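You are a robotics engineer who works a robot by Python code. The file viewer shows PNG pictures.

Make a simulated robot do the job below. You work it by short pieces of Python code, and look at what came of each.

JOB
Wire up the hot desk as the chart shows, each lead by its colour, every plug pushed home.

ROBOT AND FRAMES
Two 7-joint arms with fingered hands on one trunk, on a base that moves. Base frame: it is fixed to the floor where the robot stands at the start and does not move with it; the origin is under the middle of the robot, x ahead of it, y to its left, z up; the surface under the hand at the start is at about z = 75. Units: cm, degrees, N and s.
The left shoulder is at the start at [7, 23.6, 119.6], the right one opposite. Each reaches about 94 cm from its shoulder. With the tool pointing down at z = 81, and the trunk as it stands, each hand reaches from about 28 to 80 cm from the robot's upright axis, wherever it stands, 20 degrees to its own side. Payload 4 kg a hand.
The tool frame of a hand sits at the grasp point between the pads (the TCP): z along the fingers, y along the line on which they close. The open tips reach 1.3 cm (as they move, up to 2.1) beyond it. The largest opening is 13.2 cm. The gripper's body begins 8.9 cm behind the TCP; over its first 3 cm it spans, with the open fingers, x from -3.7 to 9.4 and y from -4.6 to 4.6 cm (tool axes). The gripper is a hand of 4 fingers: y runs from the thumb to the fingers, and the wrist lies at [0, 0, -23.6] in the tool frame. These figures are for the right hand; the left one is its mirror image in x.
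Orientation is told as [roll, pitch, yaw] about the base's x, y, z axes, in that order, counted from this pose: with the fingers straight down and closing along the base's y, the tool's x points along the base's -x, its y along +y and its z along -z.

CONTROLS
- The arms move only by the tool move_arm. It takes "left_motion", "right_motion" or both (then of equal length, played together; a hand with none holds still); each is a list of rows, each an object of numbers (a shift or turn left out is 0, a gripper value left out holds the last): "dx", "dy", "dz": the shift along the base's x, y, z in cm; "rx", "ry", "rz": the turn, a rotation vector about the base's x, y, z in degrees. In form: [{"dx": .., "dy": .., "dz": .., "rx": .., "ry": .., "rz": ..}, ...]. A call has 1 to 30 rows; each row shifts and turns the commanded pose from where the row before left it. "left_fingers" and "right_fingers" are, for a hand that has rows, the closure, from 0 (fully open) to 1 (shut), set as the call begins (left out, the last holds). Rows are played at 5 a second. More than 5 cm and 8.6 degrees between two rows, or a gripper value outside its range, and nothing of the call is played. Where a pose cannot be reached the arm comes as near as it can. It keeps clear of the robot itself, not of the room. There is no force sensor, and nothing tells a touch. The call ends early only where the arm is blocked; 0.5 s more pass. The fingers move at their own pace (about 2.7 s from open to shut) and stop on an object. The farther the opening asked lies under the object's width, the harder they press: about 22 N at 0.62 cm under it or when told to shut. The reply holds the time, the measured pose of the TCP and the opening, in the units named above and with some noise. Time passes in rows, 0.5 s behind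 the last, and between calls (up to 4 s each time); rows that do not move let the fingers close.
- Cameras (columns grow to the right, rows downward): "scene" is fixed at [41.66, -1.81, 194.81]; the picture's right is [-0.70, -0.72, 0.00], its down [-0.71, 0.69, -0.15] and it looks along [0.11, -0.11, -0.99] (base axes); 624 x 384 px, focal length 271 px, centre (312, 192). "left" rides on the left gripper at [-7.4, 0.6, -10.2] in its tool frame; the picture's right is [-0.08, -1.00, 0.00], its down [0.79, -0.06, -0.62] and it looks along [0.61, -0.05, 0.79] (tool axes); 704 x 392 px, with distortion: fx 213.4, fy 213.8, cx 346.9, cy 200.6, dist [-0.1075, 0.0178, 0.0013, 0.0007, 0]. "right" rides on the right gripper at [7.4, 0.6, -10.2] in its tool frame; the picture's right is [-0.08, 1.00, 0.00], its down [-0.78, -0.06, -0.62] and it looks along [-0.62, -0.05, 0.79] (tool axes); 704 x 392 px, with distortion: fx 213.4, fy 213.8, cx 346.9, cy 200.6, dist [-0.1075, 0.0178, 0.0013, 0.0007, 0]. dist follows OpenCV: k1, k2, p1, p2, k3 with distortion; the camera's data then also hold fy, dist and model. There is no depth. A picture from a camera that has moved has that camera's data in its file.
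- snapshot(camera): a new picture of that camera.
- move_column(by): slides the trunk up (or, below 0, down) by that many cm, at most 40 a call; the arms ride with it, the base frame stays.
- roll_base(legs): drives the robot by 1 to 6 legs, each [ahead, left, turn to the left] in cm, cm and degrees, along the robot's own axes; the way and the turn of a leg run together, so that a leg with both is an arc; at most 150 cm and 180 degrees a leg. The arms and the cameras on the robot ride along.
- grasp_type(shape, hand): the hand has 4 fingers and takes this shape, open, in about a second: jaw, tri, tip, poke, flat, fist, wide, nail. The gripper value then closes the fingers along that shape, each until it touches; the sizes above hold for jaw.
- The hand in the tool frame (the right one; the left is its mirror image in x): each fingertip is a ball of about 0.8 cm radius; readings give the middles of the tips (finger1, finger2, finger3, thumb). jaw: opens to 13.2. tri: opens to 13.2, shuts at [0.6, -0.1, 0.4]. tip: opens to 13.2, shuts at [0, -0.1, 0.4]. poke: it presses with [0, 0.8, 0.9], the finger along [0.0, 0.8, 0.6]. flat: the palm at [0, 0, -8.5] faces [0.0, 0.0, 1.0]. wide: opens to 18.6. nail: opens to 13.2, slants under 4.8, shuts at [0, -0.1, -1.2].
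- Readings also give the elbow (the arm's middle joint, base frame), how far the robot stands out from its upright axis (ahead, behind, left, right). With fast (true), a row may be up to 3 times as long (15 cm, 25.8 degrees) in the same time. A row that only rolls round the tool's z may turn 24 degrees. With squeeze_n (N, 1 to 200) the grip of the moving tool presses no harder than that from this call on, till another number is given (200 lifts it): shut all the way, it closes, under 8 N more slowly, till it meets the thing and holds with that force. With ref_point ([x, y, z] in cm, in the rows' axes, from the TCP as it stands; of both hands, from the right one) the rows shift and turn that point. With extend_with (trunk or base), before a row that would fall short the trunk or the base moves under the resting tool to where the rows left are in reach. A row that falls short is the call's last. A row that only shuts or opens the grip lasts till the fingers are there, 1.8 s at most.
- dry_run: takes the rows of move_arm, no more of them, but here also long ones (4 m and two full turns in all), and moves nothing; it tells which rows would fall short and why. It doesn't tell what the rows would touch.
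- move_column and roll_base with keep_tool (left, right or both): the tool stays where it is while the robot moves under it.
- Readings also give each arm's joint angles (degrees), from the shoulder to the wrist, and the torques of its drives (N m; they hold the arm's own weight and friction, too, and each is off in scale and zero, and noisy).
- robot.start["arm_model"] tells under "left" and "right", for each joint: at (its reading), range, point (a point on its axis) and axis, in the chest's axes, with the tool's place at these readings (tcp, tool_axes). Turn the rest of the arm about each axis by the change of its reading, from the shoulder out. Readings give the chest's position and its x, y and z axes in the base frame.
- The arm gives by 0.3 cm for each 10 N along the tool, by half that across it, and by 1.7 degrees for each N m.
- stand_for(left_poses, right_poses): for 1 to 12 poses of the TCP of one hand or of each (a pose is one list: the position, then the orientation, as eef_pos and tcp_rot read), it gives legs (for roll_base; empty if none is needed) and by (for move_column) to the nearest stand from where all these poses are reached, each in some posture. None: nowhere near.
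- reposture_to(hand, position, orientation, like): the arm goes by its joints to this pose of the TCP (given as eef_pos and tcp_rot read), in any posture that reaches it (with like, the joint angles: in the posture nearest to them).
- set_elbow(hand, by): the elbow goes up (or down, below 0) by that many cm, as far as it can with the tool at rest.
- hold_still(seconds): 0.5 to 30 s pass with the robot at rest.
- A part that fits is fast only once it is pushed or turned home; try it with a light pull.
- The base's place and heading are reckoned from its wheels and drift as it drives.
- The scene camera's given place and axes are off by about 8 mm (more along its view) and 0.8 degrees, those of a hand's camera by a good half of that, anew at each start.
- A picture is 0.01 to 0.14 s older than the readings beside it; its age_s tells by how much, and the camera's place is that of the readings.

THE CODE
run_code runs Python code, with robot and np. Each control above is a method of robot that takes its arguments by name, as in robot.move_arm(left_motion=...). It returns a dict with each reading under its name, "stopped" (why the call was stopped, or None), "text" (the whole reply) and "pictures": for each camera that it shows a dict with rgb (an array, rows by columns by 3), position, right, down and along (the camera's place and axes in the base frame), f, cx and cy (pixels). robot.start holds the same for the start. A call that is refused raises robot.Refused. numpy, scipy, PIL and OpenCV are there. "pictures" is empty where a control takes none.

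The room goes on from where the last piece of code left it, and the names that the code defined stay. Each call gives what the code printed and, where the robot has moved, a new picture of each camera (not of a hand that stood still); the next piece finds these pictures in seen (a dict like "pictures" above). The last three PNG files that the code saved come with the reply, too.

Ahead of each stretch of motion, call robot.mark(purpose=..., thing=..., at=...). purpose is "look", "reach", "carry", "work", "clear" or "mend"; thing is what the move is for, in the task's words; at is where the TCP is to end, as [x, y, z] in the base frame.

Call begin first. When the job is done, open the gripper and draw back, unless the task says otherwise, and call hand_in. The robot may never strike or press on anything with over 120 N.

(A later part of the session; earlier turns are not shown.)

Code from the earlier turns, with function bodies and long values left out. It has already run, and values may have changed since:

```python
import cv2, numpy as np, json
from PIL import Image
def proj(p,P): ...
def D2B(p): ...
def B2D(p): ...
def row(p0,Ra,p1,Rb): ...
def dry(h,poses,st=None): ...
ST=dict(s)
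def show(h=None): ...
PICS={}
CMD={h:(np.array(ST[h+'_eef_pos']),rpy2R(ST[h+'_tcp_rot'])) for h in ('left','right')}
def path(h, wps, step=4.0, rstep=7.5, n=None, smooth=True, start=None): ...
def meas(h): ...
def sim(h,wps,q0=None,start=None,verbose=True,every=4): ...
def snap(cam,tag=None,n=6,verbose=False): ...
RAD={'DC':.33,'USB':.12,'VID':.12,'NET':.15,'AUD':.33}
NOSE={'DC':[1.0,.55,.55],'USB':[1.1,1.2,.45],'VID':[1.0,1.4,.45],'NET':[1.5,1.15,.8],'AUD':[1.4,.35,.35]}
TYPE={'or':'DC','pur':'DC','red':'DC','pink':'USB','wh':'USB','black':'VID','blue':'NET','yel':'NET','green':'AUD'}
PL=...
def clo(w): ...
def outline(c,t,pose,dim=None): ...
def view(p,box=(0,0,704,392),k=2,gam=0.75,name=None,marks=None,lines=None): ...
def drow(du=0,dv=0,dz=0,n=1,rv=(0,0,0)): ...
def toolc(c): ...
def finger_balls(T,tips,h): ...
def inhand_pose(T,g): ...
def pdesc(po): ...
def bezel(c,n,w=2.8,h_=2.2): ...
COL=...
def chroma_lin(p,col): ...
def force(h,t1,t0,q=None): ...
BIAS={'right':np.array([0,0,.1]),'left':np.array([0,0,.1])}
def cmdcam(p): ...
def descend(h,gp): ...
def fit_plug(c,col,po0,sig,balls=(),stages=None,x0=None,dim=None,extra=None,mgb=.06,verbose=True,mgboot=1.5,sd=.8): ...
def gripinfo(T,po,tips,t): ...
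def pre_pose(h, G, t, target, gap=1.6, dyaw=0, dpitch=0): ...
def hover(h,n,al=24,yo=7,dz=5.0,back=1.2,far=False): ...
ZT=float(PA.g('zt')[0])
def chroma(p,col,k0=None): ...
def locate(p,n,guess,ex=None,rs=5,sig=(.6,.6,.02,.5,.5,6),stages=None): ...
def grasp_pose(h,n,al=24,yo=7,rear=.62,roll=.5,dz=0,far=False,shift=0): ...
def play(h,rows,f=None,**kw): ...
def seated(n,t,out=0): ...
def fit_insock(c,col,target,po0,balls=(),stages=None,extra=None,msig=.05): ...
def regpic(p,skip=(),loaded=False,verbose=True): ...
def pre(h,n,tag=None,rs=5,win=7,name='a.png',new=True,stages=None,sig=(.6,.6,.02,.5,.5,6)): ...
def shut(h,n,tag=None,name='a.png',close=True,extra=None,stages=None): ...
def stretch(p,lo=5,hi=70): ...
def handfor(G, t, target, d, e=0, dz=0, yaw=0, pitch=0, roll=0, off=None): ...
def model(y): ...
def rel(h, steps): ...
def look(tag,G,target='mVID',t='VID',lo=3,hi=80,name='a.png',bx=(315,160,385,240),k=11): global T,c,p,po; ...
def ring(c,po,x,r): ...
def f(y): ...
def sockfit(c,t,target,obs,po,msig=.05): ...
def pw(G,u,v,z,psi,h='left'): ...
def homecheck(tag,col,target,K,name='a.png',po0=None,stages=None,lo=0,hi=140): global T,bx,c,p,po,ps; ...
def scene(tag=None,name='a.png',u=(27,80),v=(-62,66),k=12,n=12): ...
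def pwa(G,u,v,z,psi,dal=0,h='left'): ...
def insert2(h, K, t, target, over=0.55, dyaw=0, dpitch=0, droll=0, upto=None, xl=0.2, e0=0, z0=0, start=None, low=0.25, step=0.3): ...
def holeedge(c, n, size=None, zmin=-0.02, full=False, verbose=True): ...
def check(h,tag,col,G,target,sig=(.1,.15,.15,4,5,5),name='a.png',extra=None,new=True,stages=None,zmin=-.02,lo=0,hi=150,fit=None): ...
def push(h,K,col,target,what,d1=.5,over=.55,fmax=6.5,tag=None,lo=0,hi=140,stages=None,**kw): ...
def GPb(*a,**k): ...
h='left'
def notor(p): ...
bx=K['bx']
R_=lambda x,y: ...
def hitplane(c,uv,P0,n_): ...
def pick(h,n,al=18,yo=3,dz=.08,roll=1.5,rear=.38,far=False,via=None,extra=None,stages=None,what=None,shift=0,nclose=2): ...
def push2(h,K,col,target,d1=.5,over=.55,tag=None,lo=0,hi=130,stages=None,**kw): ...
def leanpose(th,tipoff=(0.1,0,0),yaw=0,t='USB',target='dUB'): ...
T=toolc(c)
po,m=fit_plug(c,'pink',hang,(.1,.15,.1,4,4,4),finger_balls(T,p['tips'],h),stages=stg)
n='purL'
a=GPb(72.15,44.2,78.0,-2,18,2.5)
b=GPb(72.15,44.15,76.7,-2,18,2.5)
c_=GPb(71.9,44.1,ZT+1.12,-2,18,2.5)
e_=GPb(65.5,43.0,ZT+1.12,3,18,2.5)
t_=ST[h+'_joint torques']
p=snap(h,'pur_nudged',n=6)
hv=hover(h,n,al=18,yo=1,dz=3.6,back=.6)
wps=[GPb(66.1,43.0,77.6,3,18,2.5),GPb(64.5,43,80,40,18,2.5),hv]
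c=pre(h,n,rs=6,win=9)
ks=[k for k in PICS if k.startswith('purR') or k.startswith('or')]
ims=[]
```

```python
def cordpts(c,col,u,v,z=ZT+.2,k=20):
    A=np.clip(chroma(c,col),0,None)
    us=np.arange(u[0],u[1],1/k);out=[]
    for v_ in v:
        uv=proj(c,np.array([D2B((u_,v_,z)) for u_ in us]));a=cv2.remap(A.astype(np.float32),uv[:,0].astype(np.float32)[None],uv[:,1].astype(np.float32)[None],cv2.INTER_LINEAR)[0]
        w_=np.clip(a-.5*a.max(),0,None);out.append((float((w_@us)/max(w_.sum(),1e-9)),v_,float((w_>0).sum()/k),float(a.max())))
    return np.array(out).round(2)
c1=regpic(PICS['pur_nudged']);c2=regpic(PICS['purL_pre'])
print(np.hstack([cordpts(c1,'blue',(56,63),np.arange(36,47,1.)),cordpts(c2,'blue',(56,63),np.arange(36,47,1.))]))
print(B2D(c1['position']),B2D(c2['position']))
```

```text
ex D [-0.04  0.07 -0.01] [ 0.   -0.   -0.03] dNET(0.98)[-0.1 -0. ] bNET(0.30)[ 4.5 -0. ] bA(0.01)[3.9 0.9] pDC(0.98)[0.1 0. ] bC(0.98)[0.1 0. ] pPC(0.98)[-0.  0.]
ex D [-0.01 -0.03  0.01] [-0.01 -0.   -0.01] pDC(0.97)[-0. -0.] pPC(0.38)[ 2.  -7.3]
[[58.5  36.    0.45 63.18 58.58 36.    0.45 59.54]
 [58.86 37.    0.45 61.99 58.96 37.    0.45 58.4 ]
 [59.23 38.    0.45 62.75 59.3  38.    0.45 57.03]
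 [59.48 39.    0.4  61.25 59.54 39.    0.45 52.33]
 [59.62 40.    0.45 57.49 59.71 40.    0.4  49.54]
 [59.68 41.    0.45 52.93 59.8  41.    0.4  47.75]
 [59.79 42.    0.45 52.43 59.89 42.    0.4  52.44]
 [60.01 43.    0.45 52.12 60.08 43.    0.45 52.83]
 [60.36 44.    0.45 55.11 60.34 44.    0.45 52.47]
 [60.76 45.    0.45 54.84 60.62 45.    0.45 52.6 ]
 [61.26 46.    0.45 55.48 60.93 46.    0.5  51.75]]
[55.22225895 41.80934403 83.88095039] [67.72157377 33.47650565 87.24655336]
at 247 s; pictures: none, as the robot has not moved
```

```python
def pick(h,n,al=18,yo=1,dz=.1,roll=2.,rear=.42,far=False,via=None,extra=None,stages=None,what=None,shift=0,nclose=2,sq=200):
    gp=grasp_pose(h,n,al=al,yo=yo,dz=dz,roll=roll,rear=rear,far=far,shift=shift);t_=ST[h+'_joint torques']
    robot.mark(purpose='reach',thing=what,at=gp[0].tolist())
    play(h,via(gp) if via else descend(h,gp));print('force',force(h,ST[h+'_joint torques'],t_)[0])
    play(h,drow(n=nclose),1.0,squeeze_n=sq);print(ST[h+'_fingertips'],'force',force(h,ST[h+'_joint torques'],t_)[0])
    PICS[n+'_shut']=snap(h,n=10)
    return shut(h,n,close=False,extra=extra,stages=stages)
G=pick(h,n,what='purple lead, free plug',sq=5,dz=.12)
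```

```text
left err [0.   0.37 0.29] [0.37 0.2  0.2 ] w 2.29
force [-0.6 -1.2  0.8]
left err [-0.03  0.33  0.32] [0.44 0.32 0.23] w 0.72
[[-2.29, 9.09, -0.28], [0.01, 0.96, 0.55], [2.34, 8.85, -0.27], [-0.04, -1.45, 0.35]] force [ 0.3 -0.4 -0.8]
ex D [-0.15 -0.15  0.14] [-0.07 -0.    0.04] pDC(0.96)[-0.1  0.1] pPC(0.96)[ 0.2 -0.1]
lag [-0.16 -0.16  0.13]
plug x [-0.01 -0.08 -0.04  0.42 -0.88  0.01  0.25] +- [0.06 0.01 0.05 2.85 1.66 0.72 0.15] n 60 res 0.11
(array([63.78, 44.15, 75.66]), 'yaw 105.9 down -0.9 roll 0.4') half height 0.6
tips in plug frame (from front) [array([-2.2 , -1.02,  0.54]), array([-2.28,  1.4 ,  0.62]), array([-0.13, -7.77,  1.61]), array([-4.52, -7.77,  0.22])]
at 250 s; pictures: scene, left, a.png
```

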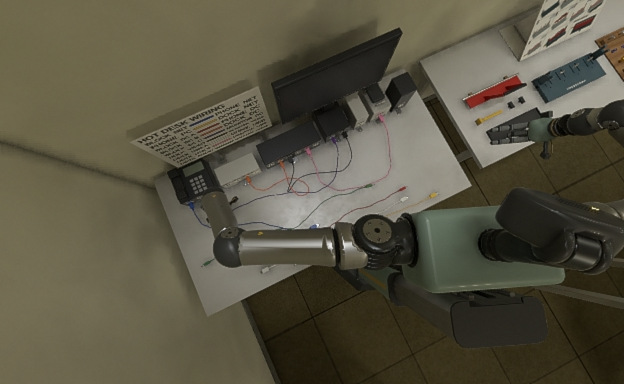

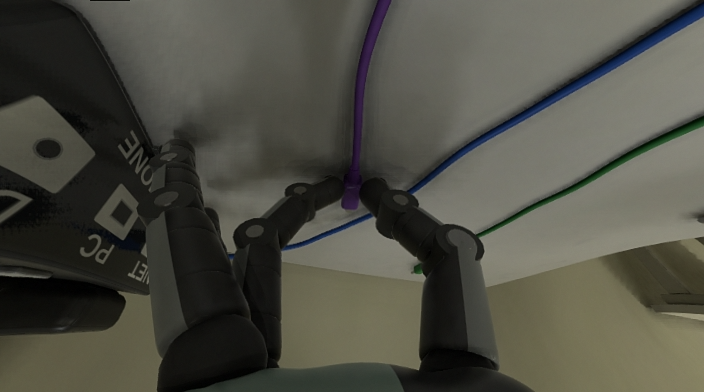

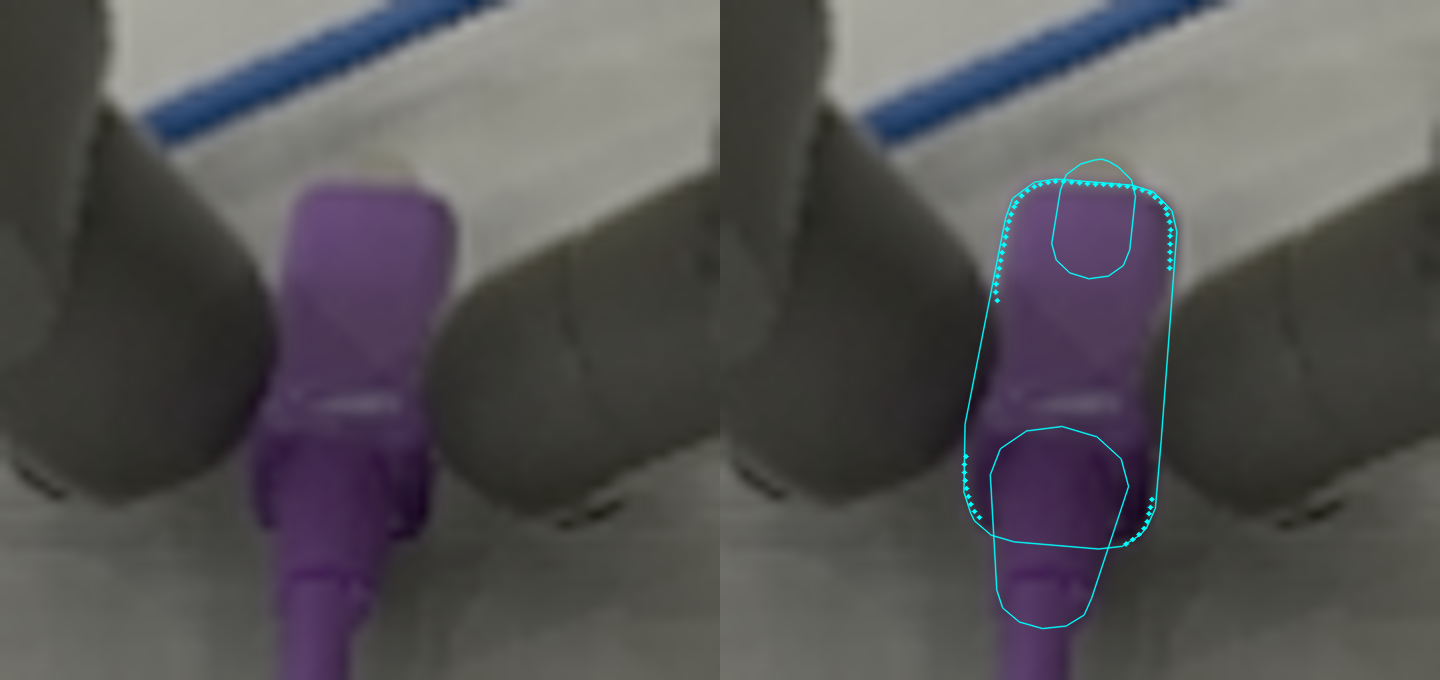

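```python
BIAS[h]=D2B((.03,.26,.24))
tgt=pw(G,59.78,41.45,ZT+.43+.6+.3,85)
robot.mark(purpose='work',thing='purple plug, seated deeper in the pinch',at=(tgt[0]-[0,0,.8]).tolist())
a=(CMD[h][0]+[0,0,.7],CMD[h][1]);m_=pw(G,61.7,42.7,ZT+1.6,95)
play(h,[row(*CMD[h],*a)]+path(h,[m_,tgt],step=1.6,rstep=6,start=a))
def look(tag,col,G,sig=(.1,.15,.15,4,5,5),name='c.png',stages=None,hi=150,loaded=False,extra=None,win=(36,32,36)):
    global p,c,T,po,bx
    p=snap(h,tag,n=10);c=regpic(p,loaded=loaded);T=toolc(c);t=TYPE[col];print('lag',B2D(T[0]-CMD[h][0]-BIAS[h]).round(2),ST[h+'_fingertips'])
    po,m=fit_plug(c,col,inhand_pose(T,G),sig,finger_balls(T,p['tips'],h),stages=stages,extra=extra);print(pdesc(po));gripinfo(T,po,[p['tips'][1],p['tips'][3]],t)
    u=proj(c,po[0]);bx=(round(u[0])-win[0],round(u[1])-win[1],round(u[0])+win[0],round(u[1])+win[2]);ps=stretch(p,0,hi);k=720//(2*win[0])
    Image.fromarray(np.hstack([view(ps,bx,k,gam=.7),view(ps,bx,k,gam=.7,lines=outline(c,t,po),marks=m)])).save(name)
    return (T[1].T@(po[0]-T[0]),T[1].T@po[1])
G=look('pur_over','pur',G,win=(60,90,60))
print(cordpts(c,'blue',(57,63),[35,36,37,38,45,46]))
```

```text
left err [-0.15  0.5  -0.03] [0.4  0.26 0.39] w 0.63
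ex D [-0.07  0.1  -0.21] [-0.01  0.01 -0.  ] pDC(0.97)[ 0. -0.] pPC(0.04)[-5.6  2.3]
lag [-0.07  0.1  -0.21] [[-2.34, 9.01, -0.3], [0.01, 1.11, 0.59], [2.34, 9.02, -0.3], [0.0, -1.46, 0.39]]
plug x [ 0.01 -0.07 -0.03  0.15  0.42 -0.49  0.13] +- [0.09 0.01 0.07 2.7  1.74 0.7  0.15] n 62 res 0.09
(array([59.76, 41.57, 76.2 ]), 'yaw 84.8 down 0.2 roll 0.5')
tips in plug frame (from front) [array([-2.19, -1.11,  0.53]), array([-2.26,  1.46,  0.61])]
[[58.21 35.    0.4  54.8 ]
 [58.54 36.    0.4  54.43]
 [58.92 37.    0.4  57.43]
 [59.22 38.    0.3  55.61]
 [60.7  45.    0.35 55.18]
 [61.04 46.    0.4  57.94]]
at 253 s; pictures: scene, left, c.png
```

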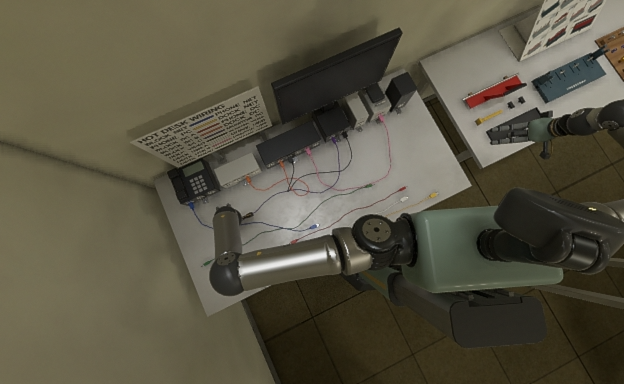

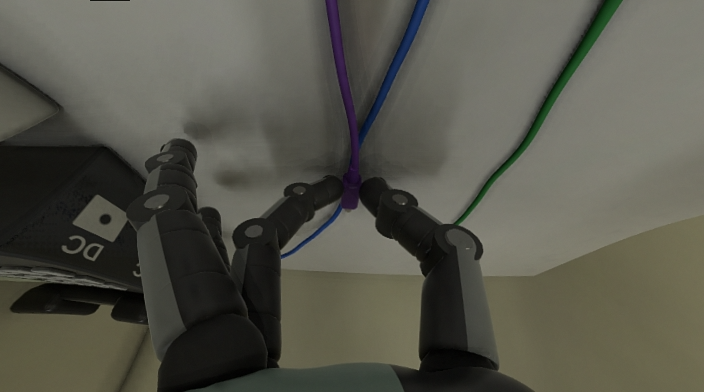

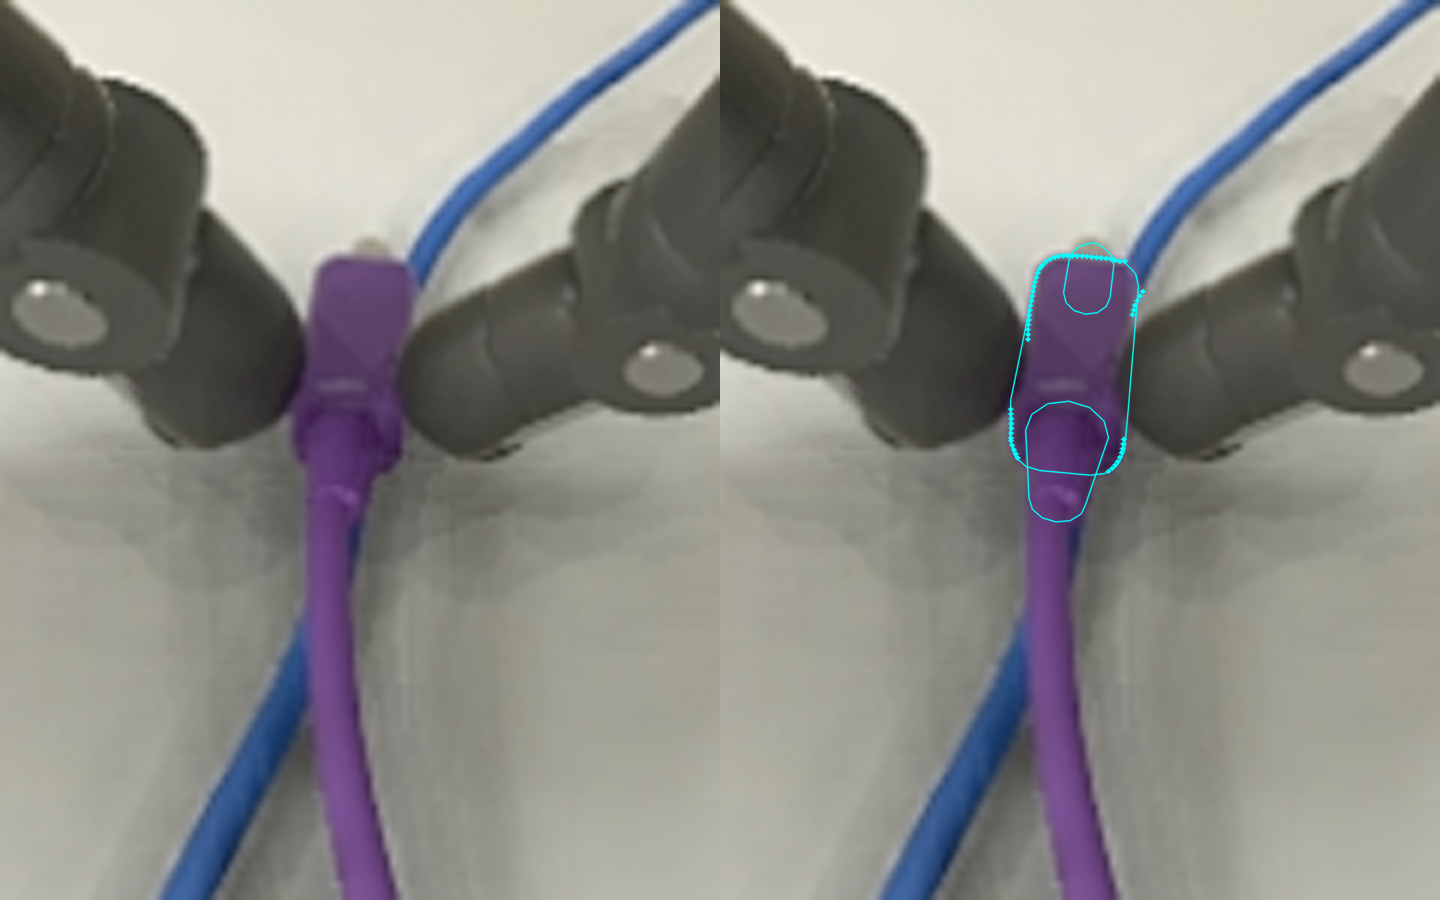

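```python
t_=ST[h+'_joint torques']
play(h,drow(dz=-.9,n=3));print(force(h,ST[h+'_joint torques'],t_)[0])
G2=look('pur_pressed','pur',(G[0]-G[1][:,2]*0+G[1][:,2]*.25,G[1]),sig=(.1,.15,.25,4,8,5),loaded=True)
```

```text
left err [-0.05  0.39  0.26] [0.41 0.36 0.42] w 0.69
[ 0.  -1.5 -2.8]
ex D [-0.12  0.11  0.12] [ 0.   -0.01 -0.01] pDC(0.97)[-0.  0.] pPC(0.14)[ 4.3 -1. ]
lag [-0.11  0.11  0.12] [[-2.34, 9.01, -0.3], [0.01, 1.11, 0.59], [2.34, 9.02, -0.3], [-0.05, -1.47, 0.34]]
plug x [ 0.01 -0.02 -0.21  1.73 -1.18  0.75  0.23] +- [0.09 0.01 0.08 2.57 2.22 0.67 0.2 ] n 57 res 0.07
(array([59.74, 41.58, 75.67]), 'yaw 85.6 down -1.0 roll 2.3')
tips in plug frame (from front) [array([-2.2 , -1.07,  0.54]), array([-2.29,  1.52,  0.58])]
at 254 s; pictures: scene, left, c.png
```

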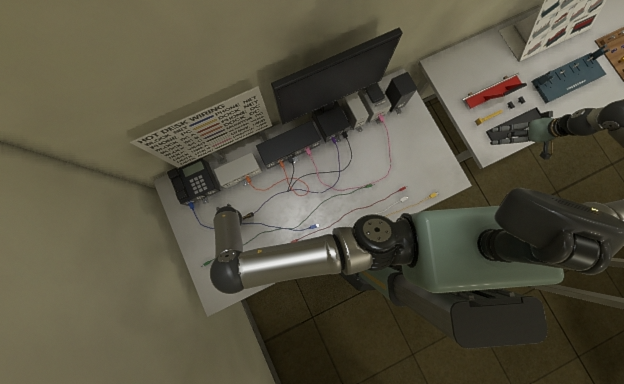

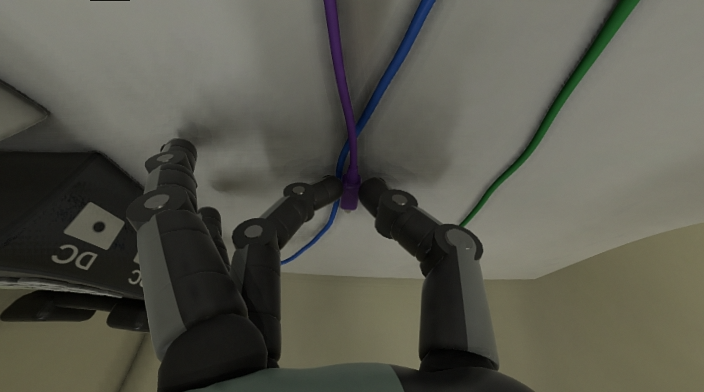

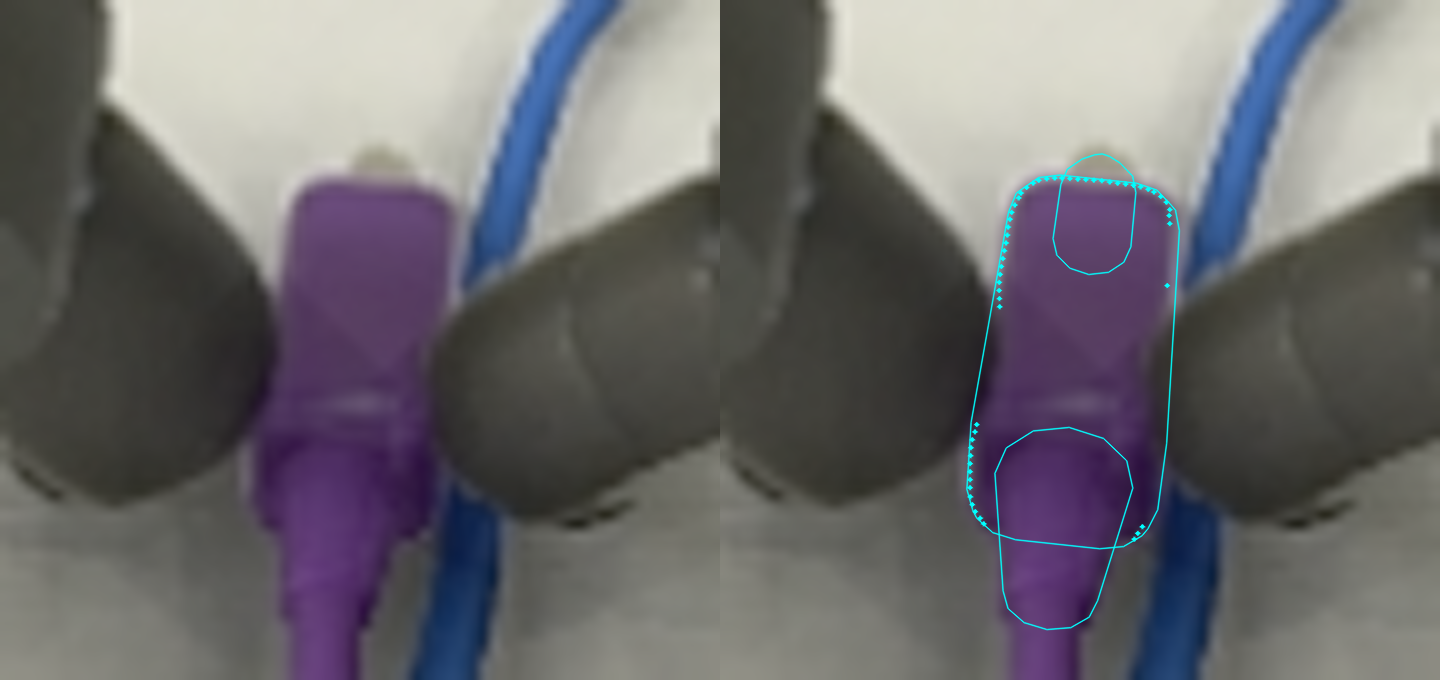

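```python
G=G2;BIAS[h]=D2B((.03,.32,.15))
pp=pre_pose(h,G,'DC','bC',1.0,dyaw=-3.5)
st=(CMD[h][0]+[0,0,1.9],CMD[h][1])
w=[pw(G,60,39,81,80),pw(G,61,30,83,45),pw(G,66,21.5,82.6,3),(pp[0]+D2B((-1.5,0,.9)),pp[1]),pp]
print(dry(h,[st]+w+[(pp[0]+D2B((3,0,0)),pp[1])],ST)['text'][:200]);sim(h,w,every=4)
robot.mark(purpose='carry',thing='purple lead to BLOCK DC C',at=pp[0].tolist())
play(h,drow(dz=.7)+drow(dz=1.2),1.0,squeeze_n=200)
G=look('pur_lift','pur',G,win=(60,90,60))
```

```text
every row is in reach
left fingertips at the last pose, as now bent (base frame): [[71.7, -11.7, 80.3], [77.0, -5.5, 79.5], [75.8, -13.4, 81.6], [77.9, -3.1, 79.6]]
0 [  59.  108. -109.   99.  -38.  -15.   94.] 0.0 [ 38.  32. 131.]
4 [  56.  115. -104.  114.  -34.  -19.   69.] 0.0 [ 35.  32. 134.]
8 [  55.  114. -102.  118.  -29.  -15.   44.] 0.0 [ 35.  32. 134.]
12 [ 54. 104. -97. 110. -30.  -8.  21.] 0.0 [ 41.  31. 131.]
13 [ 54.  99. -96. 103. -31.  -6.  19.] 0.0 [ 43.  31. 129.]
left err [-0.08  0.48 -0.04] [0.4  0.26 0.29] w 0.68
ex D [-0.05  0.05 -0.16] [-0.01  0.01  0.01] pDC(0.98)[ 0. -0.] pPC(0.27)[ 3.5 -0.6]
lag [-0.05  0.05 -0.16] [[-2.29, 7.96, 0.32], [-0.02, 0.99, 0.49], [2.24, 7.78, 0.32], [-0.05, -1.47, 0.34]]
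plug x [ 0.02  0.05 -0.02  1.77 -0.28  0.54  0.16] +- [0.09 0.01 0.07 2.79 1.93 0.71 0.18] n 54 res 0.08
(array([59.75, 41.6 , 77.19]), 'yaw 86.2 down -1.3 roll 3.9')
tips in plug frame (from front) [array([-2.28, -0.96,  0.67]), array([-2.29,  1.5 ,  0.56])]
at 255 s; pictures: scene, left, c.png
```

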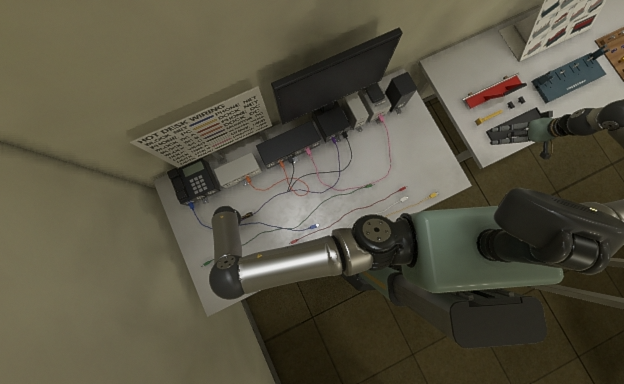

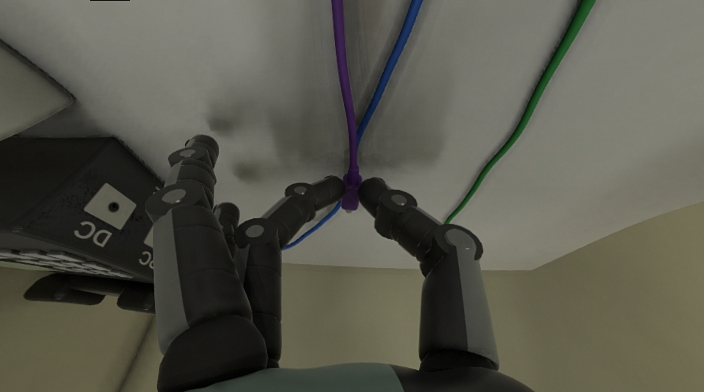

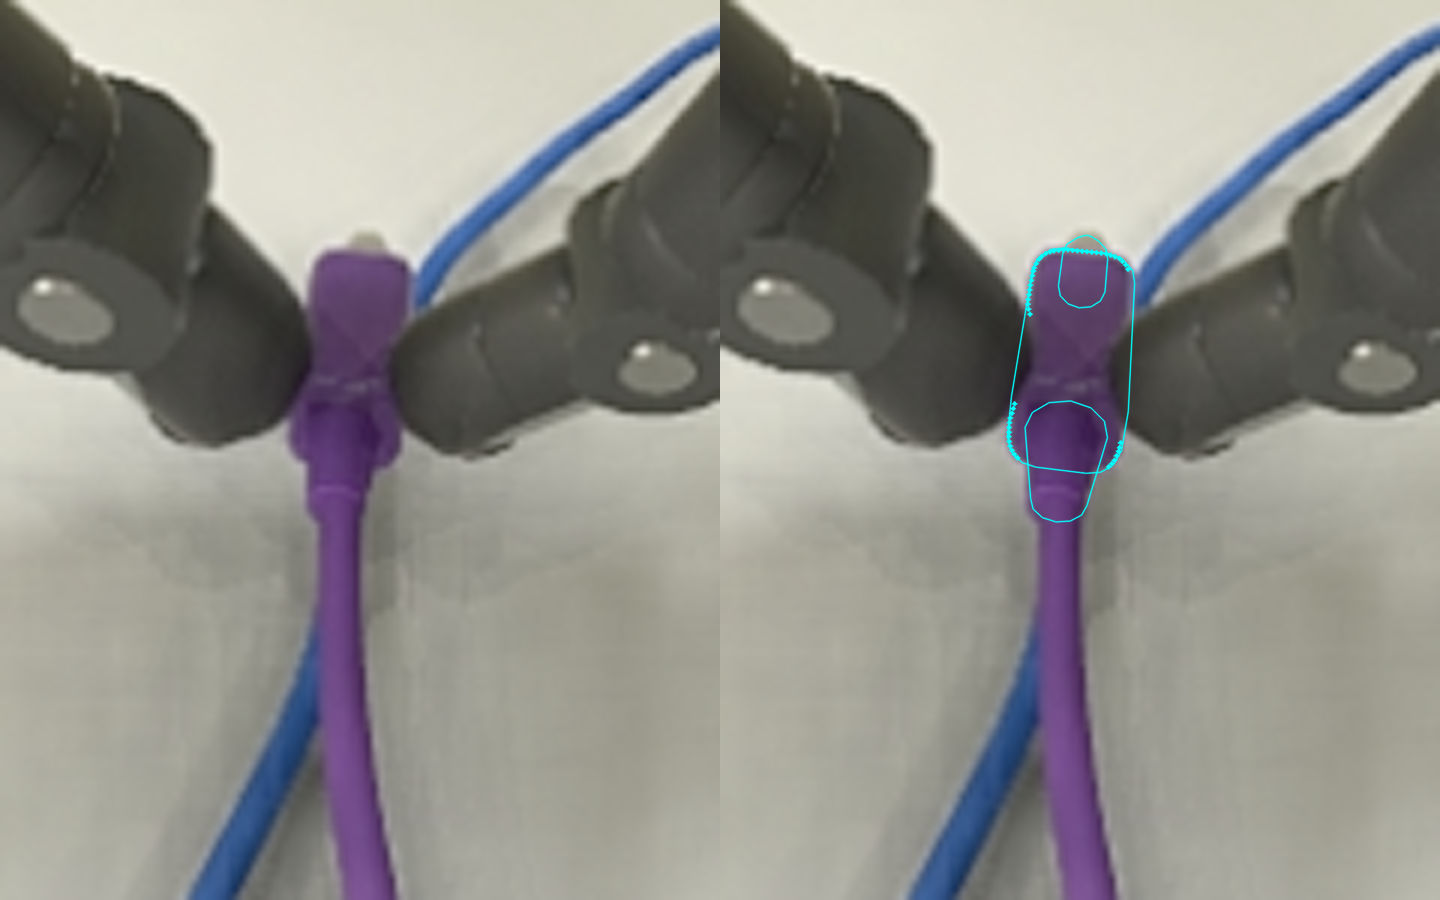

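```python
def unroll(po):
    a=po[1][:,0];y=np.cross([0,0,1.],a);y/=np.linalg.norm(y);return po[0],np.c_[a,y,np.cross(a,y)]
po=unroll(po);G=(T[1].T@(po[0]-T[0]),T[1].T@po[1])
pp=pre_pose(h,G,'DC','bC',.9,dyaw=-3)
w=[pw(G,60,39,81,80),pw(G,61,30,83,45),pw(G,66,21.5,82.6,3),(pp[0]+D2B((-1.5,0,.9)),pp[1]),pp]
play(h,path(h,w,step=2.6,rstep=7.5));show(h);print(ST[h+'_fingertips'])
K=check(h,'bC_1','pur',G,'bC',hi=150,sig=(.08,.12,.08,1,3,3))
q=scene(name='b.png')
```

```text
left err [-0.07  0.5  -0.01] [0.1  0.03 0.19] w 0.61
left D [71.78 20.39 80.17] rpy [1.9, 16.4, 157.8] w 0.61 q [53.3, 98.7, -95.9, 104.0, -31.3, -8.3, 19.1] el [ 43.  30. 129.]
[[-2.34, 7.63, 0.37], [-0.02, 1.07, 0.56], [2.29, 7.81, 0.45], [-0.05, -1.47, 0.34]]
ex D [-0.02  0.05 -0.19] [-0.12  0.02  0.01] dNET(0.61)[ 0.4 -0.4] dUA(0.97)[ 0.  -0.1] dAUD(0.98)[-0.   0.1] bNET(0.98)[-0.1 -0. ] bA(0.63)[-0.  -0.2] pDC(0.98)[ 0. -0.] bC(0.96)[0. 0.] pPC(0.99)[-0. -0.]
bC hole offset [0.003 0.008] res 0.004 
lag [-0.02  0.04 -0.2 ]
plug x [ 0.01 -0.02 -0.01  0.18 -0.51 -0.86  0.24] +- [0.06 0.01 0.05 0.97 1.67 0.57 0.14] n 60 res 0.08
(array([72.98, 20.16, 79.08]), 'yaw -4.1 down -0.6 roll 0.2') front-sock [-1.9   0.05 -0.19] tip-sock [-0.91 -0.02 -0.18]
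idle tip [73.55 12.28 80.61] clear when home -0.04
tips in plug frame (from front) [array([-2.26, -1.08,  0.56]), array([-2.32,  1.47,  0.67])]
at 258 s; pictures: scene, left, a.png, b.png
```

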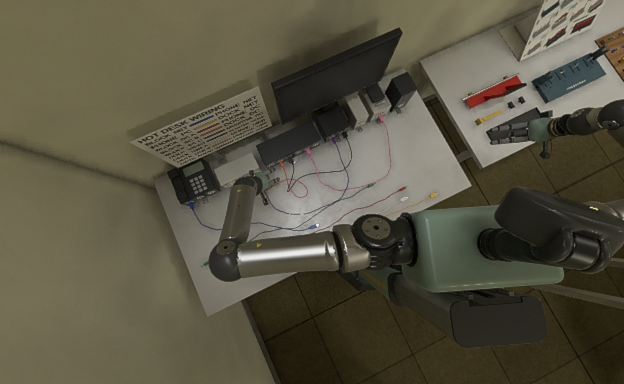

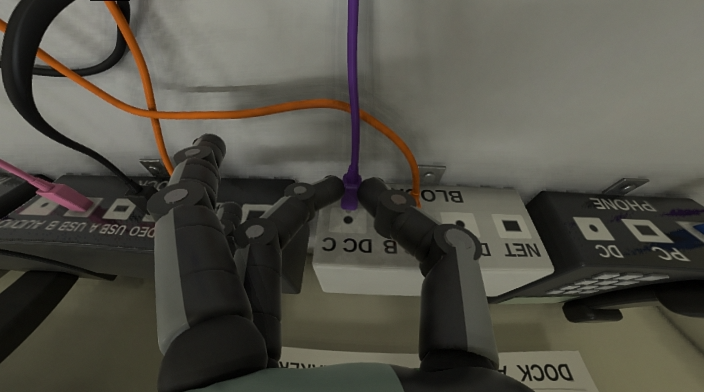

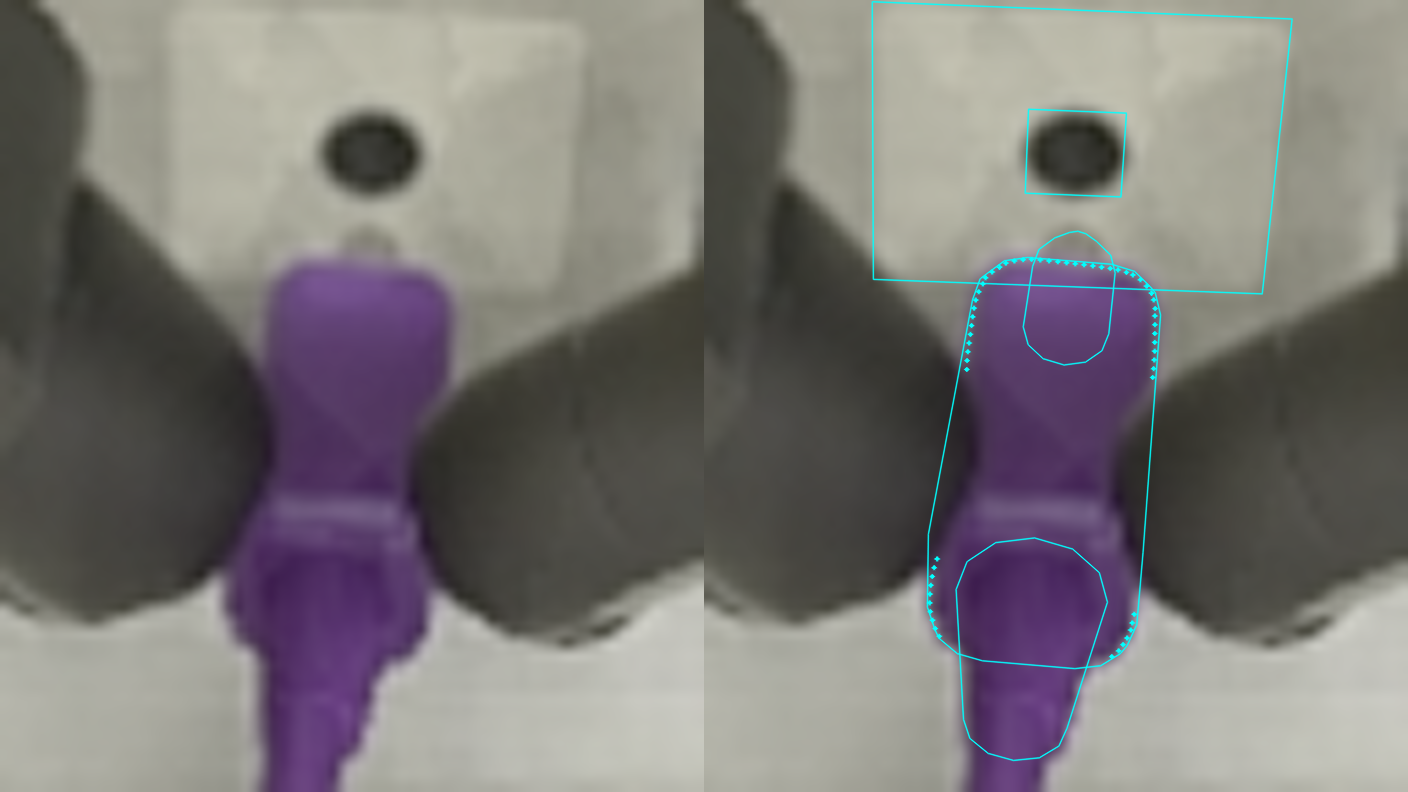

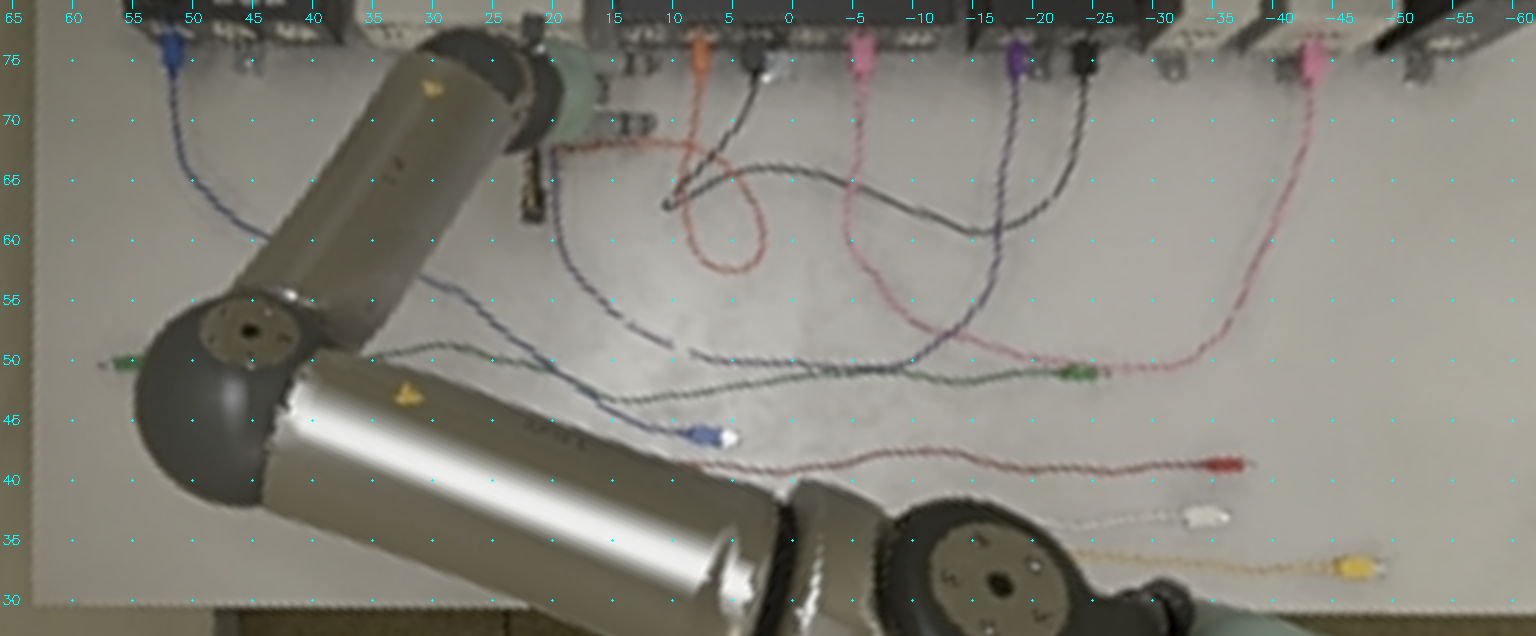

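```python
def start_in(h,K,col,target,what,upto=.62,hi=150,**kw):
    t=TYPE[col];t0=ST[h+'_joint torques'];e0_=B2D(meas(h)[0]-CMD[h][0]);K['t0']=t0;K['c0']=CMD[h]
    rows,e=insert2(h,K,t,target,upto=upto,low=0,xl=-.6,**kw)
    robot.mark(purpose='work',thing=what,at=e[0].tolist())
    play(h,rows);print('entry force',force(h,ST[h+'_joint torques'],t0)[0],'lag',(B2D(meas(h)[0]-CMD[h][0])-e0_).round(2),ST[h+'_fingertips'])
    homecheck(target+'_in',col,target,K,hi=hi,po0=seated(target,t,NOSE[t][0]-upto+.1))
start_in(h,K,'pur','bC','purple plug into BLOCK DC C',dpitch=.5,z0=.03)
```

```text
left err [-0.3   0.51  0.09] [ 0.41 -0.09  0.37] w 0.61
entry force [ 3.6  0.9 -0.3] lag [-0.22  0.01  0.1 ] [[-2.34, 7.63, 0.37], [-0.03, 0.96, 0.52], [2.29, 7.81, 0.45], [-0.08, -1.3, 0.29]]
ex D [-0.23  0.11 -0.09] [-0.01  0.   -0.12] dNET(0.78)[-0.2 -0.1] dUA(0.97)[-0.  0.] dAUD(0.97)[-0. -0.] bNET(0.98)[ 0. -0.] bA(0.98)[ 0. -0.] pDC(0.98)[0. 0.] pPC(0.98)[-0.1  0.1]
lag [-0.21  0.06  0.11]
if no slip: front [-0.6   0.08  0.14]
bC (array([74.3 , 20.16, 79.32]), 'yaw -4.6 down 1.6 roll 0.4') front-sock [-0.59  0.05 -0.  ] +- 0.12 bias 0.44 n 53 res 0.09
tips in plug frame (from front) [array([-2.3 , -0.96,  0.66]), array([-2.42,  1.3 ,  0.78]), array([-0.11, -7.78,  1.66]), array([-4.55, -7.65,  0.34])]
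at 260 s; pictures: scene, left, a.png
```

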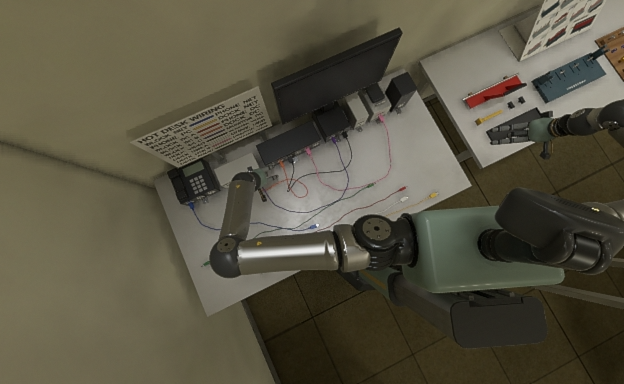

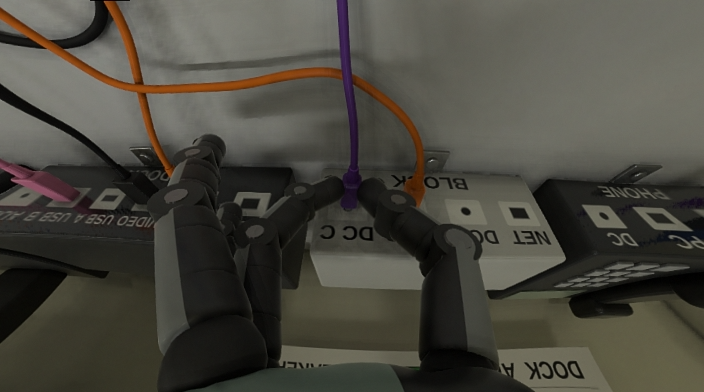

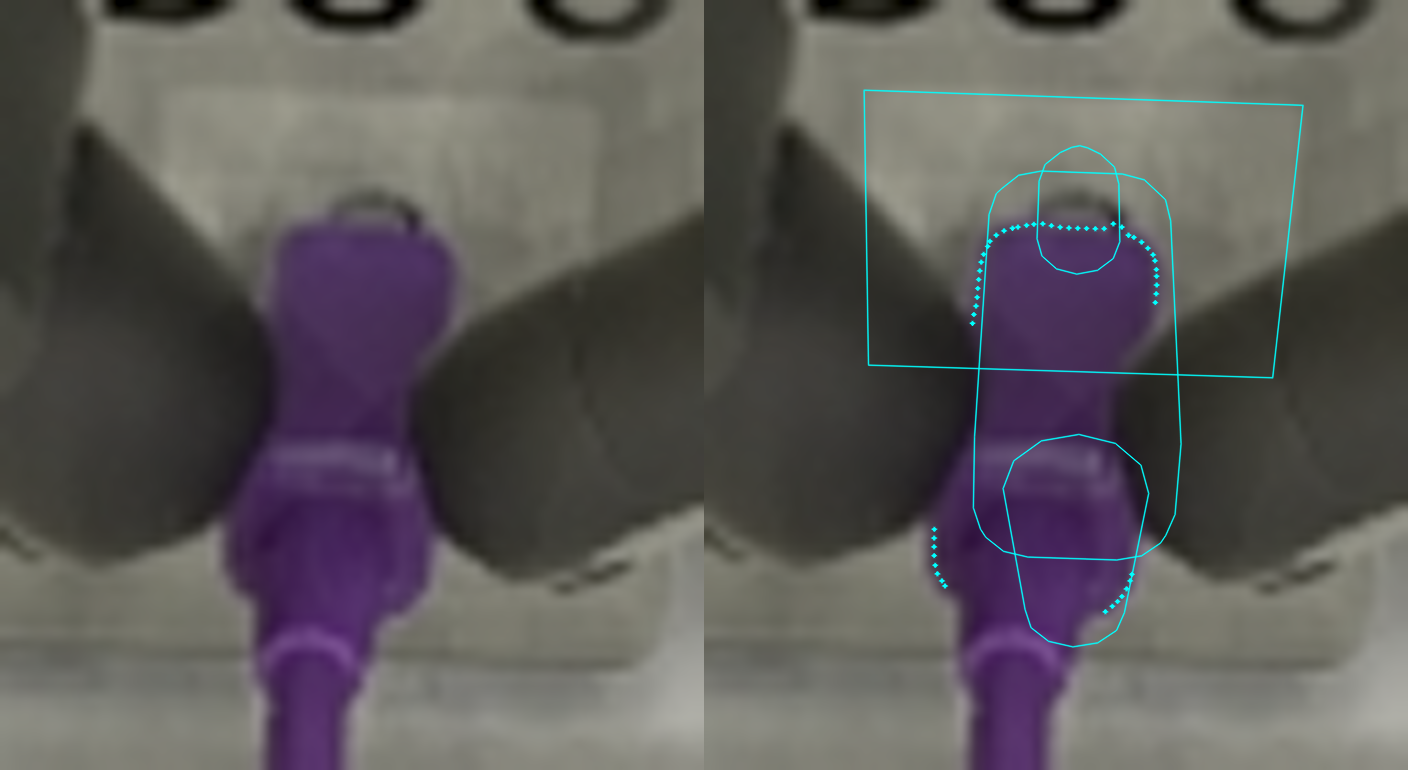

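```python
play(h,drow(du=.3,dv=-.08,dz=-.13));print(force(h,ST[h+'_joint torques'],K['t0'])[0],ST[h+'_fingertips'])
homecheck('bC_in2','pur','bC',K,hi=150,po0=seated('bC','DC',.4))
```

```text
left err [-0.43  0.51  0.13] [0.43 0.11 0.17] w 0.65
[ 6.4  1.1 -2.6] [[-2.34, 7.63, 0.37], [-0.03, 0.96, 0.52], [2.29, 7.81, 0.45], [-0.01, -1.21, 0.3]]
ex D [-0.39  0.16  0.  ] [-0.13 -0.   -0.  ] dNET(0.77)[-0.2 -0.1] dUA(0.96)[-0.   0.1] dAUD(0.97)[0. 0.] bNET(0.98)[-0. -0.] bA(0.98)[ 0.  -0.1] pDC(0.98)[0.1 0. ] pPC(0.98)[-0.1  0. ]
lag [-0.38  0.11  0.2 ]
if no slip: front [-0.46  0.05  0.09]
bC (array([74.4 , 20.12, 79.33]), 'yaw -3.3 down 1.9 roll 2.6') front-sock [-0.48  0.03 -0.  ] +- 0.12 bias 0.48 n 50 res 0.11
tips in plug frame (from front) [array([-2.29, -0.9 ,  0.64]), array([-2.29,  1.28,  0.7 ]), array([-0.25, -7.72,  1.91]), array([-4.69, -7.54,  0.57])]
at 260 s; pictures: scene, a.png
```

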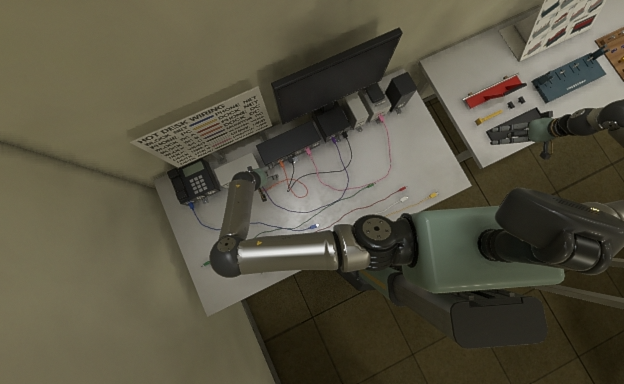

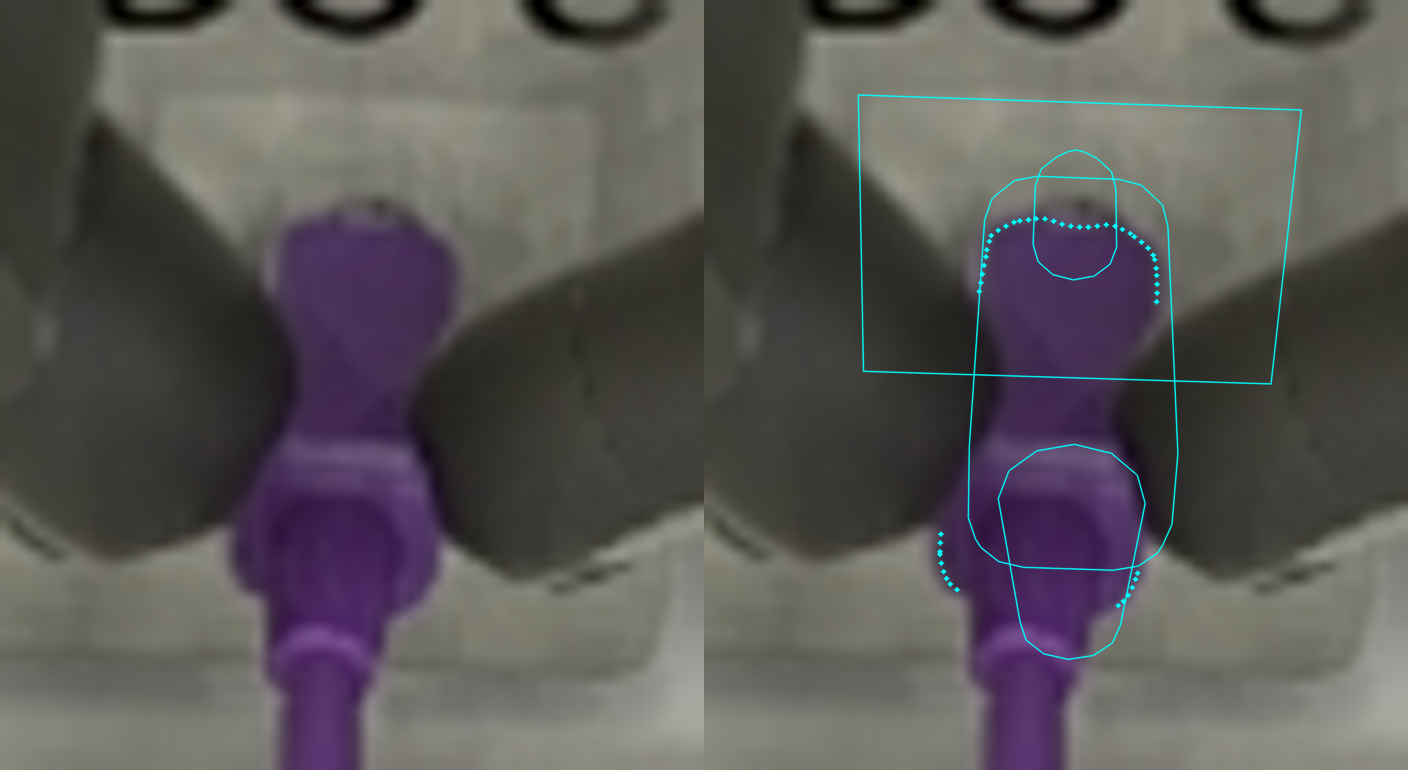

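```python
def hang_look(tag,col,target,po0,hi=150,stages=None,name='c.png'):
    global p,c,T,po,bx
    t=TYPE[col];p=snap(h,tag,n=10);c=regpic(p,[target],True);T=toolc(c);print('lag',B2D(T[0]-CMD[h][0]).round(2))
    if stages is None and col in COL:
        A=chroma(c,col);B=chroma_lin(c,col);stages=[(A,4,-1,4),(A,3,-1,4),(A,2,-1,4),(B,1.2,-1,2),(B,1.,-1,2)]
    po,m=fit_insock(c,col,target,po0,finger_balls(T,p['tips'],h),stages=stages);gripinfo(T,unroll(po) if t in('DC','AUD') else po,[p['tips'][1],p['tips'][3]],t)
    u=proj(c,po[0]);bx=(round(u[0])-36,round(u[1])-40,round(u[0])+36,round(u[1])+38);ps=stretch(p,0,hi)
    Image.fromarray(np.hstack([view(ps,bx,10,gam=.8),view(ps,bx,10,gam=.8,lines=outline(c,t,po)+[bezel(c,target)],marks=m)])).save(name)
play(h,drow(du=-.25)+drow(n=1)+drow(du=-.35,dz=-.3)+drow(du=-.3,dz=-.4),clo(1.9))
hang_look('bC_hang','pur','bC',leanpose(10,(.5,0,0),-3,'DC','bC'))
```

```text
left err [-0.07  0.31  0.16] [ 0.41 -0.19  0.18] w 2.08
ex D [-0.01  0.01 -0.08] [-0.05 -0.   -0.17] dNET(0.22)[ 1.1 -0.1] dUA(0.96)[ 0.2 -0.1] dAUD(0.97)[-0.1  0.1] bNET(0.98)[0. 0.] bA(0.77)[0.  0.5] pDC(0.98)[0.1 0. ] pPC(0.98)[-0.1  0. ]
lag [0.02 0.29 0.07]
bC (array([74.37, 20.  , 79.07]), 'yaw -0.1 down -6.0 roll 4.6') front-sock [-0.52 -0.01 -0.08] +- 0.08 bias 0.21 n 109 res 0.1
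tips in plug frame (from front) [array([-2.79, -1.69,  0.33]), array([-2.59,  2.01,  0.45])]
at 262 s; pictures: scene, left, c.png
```

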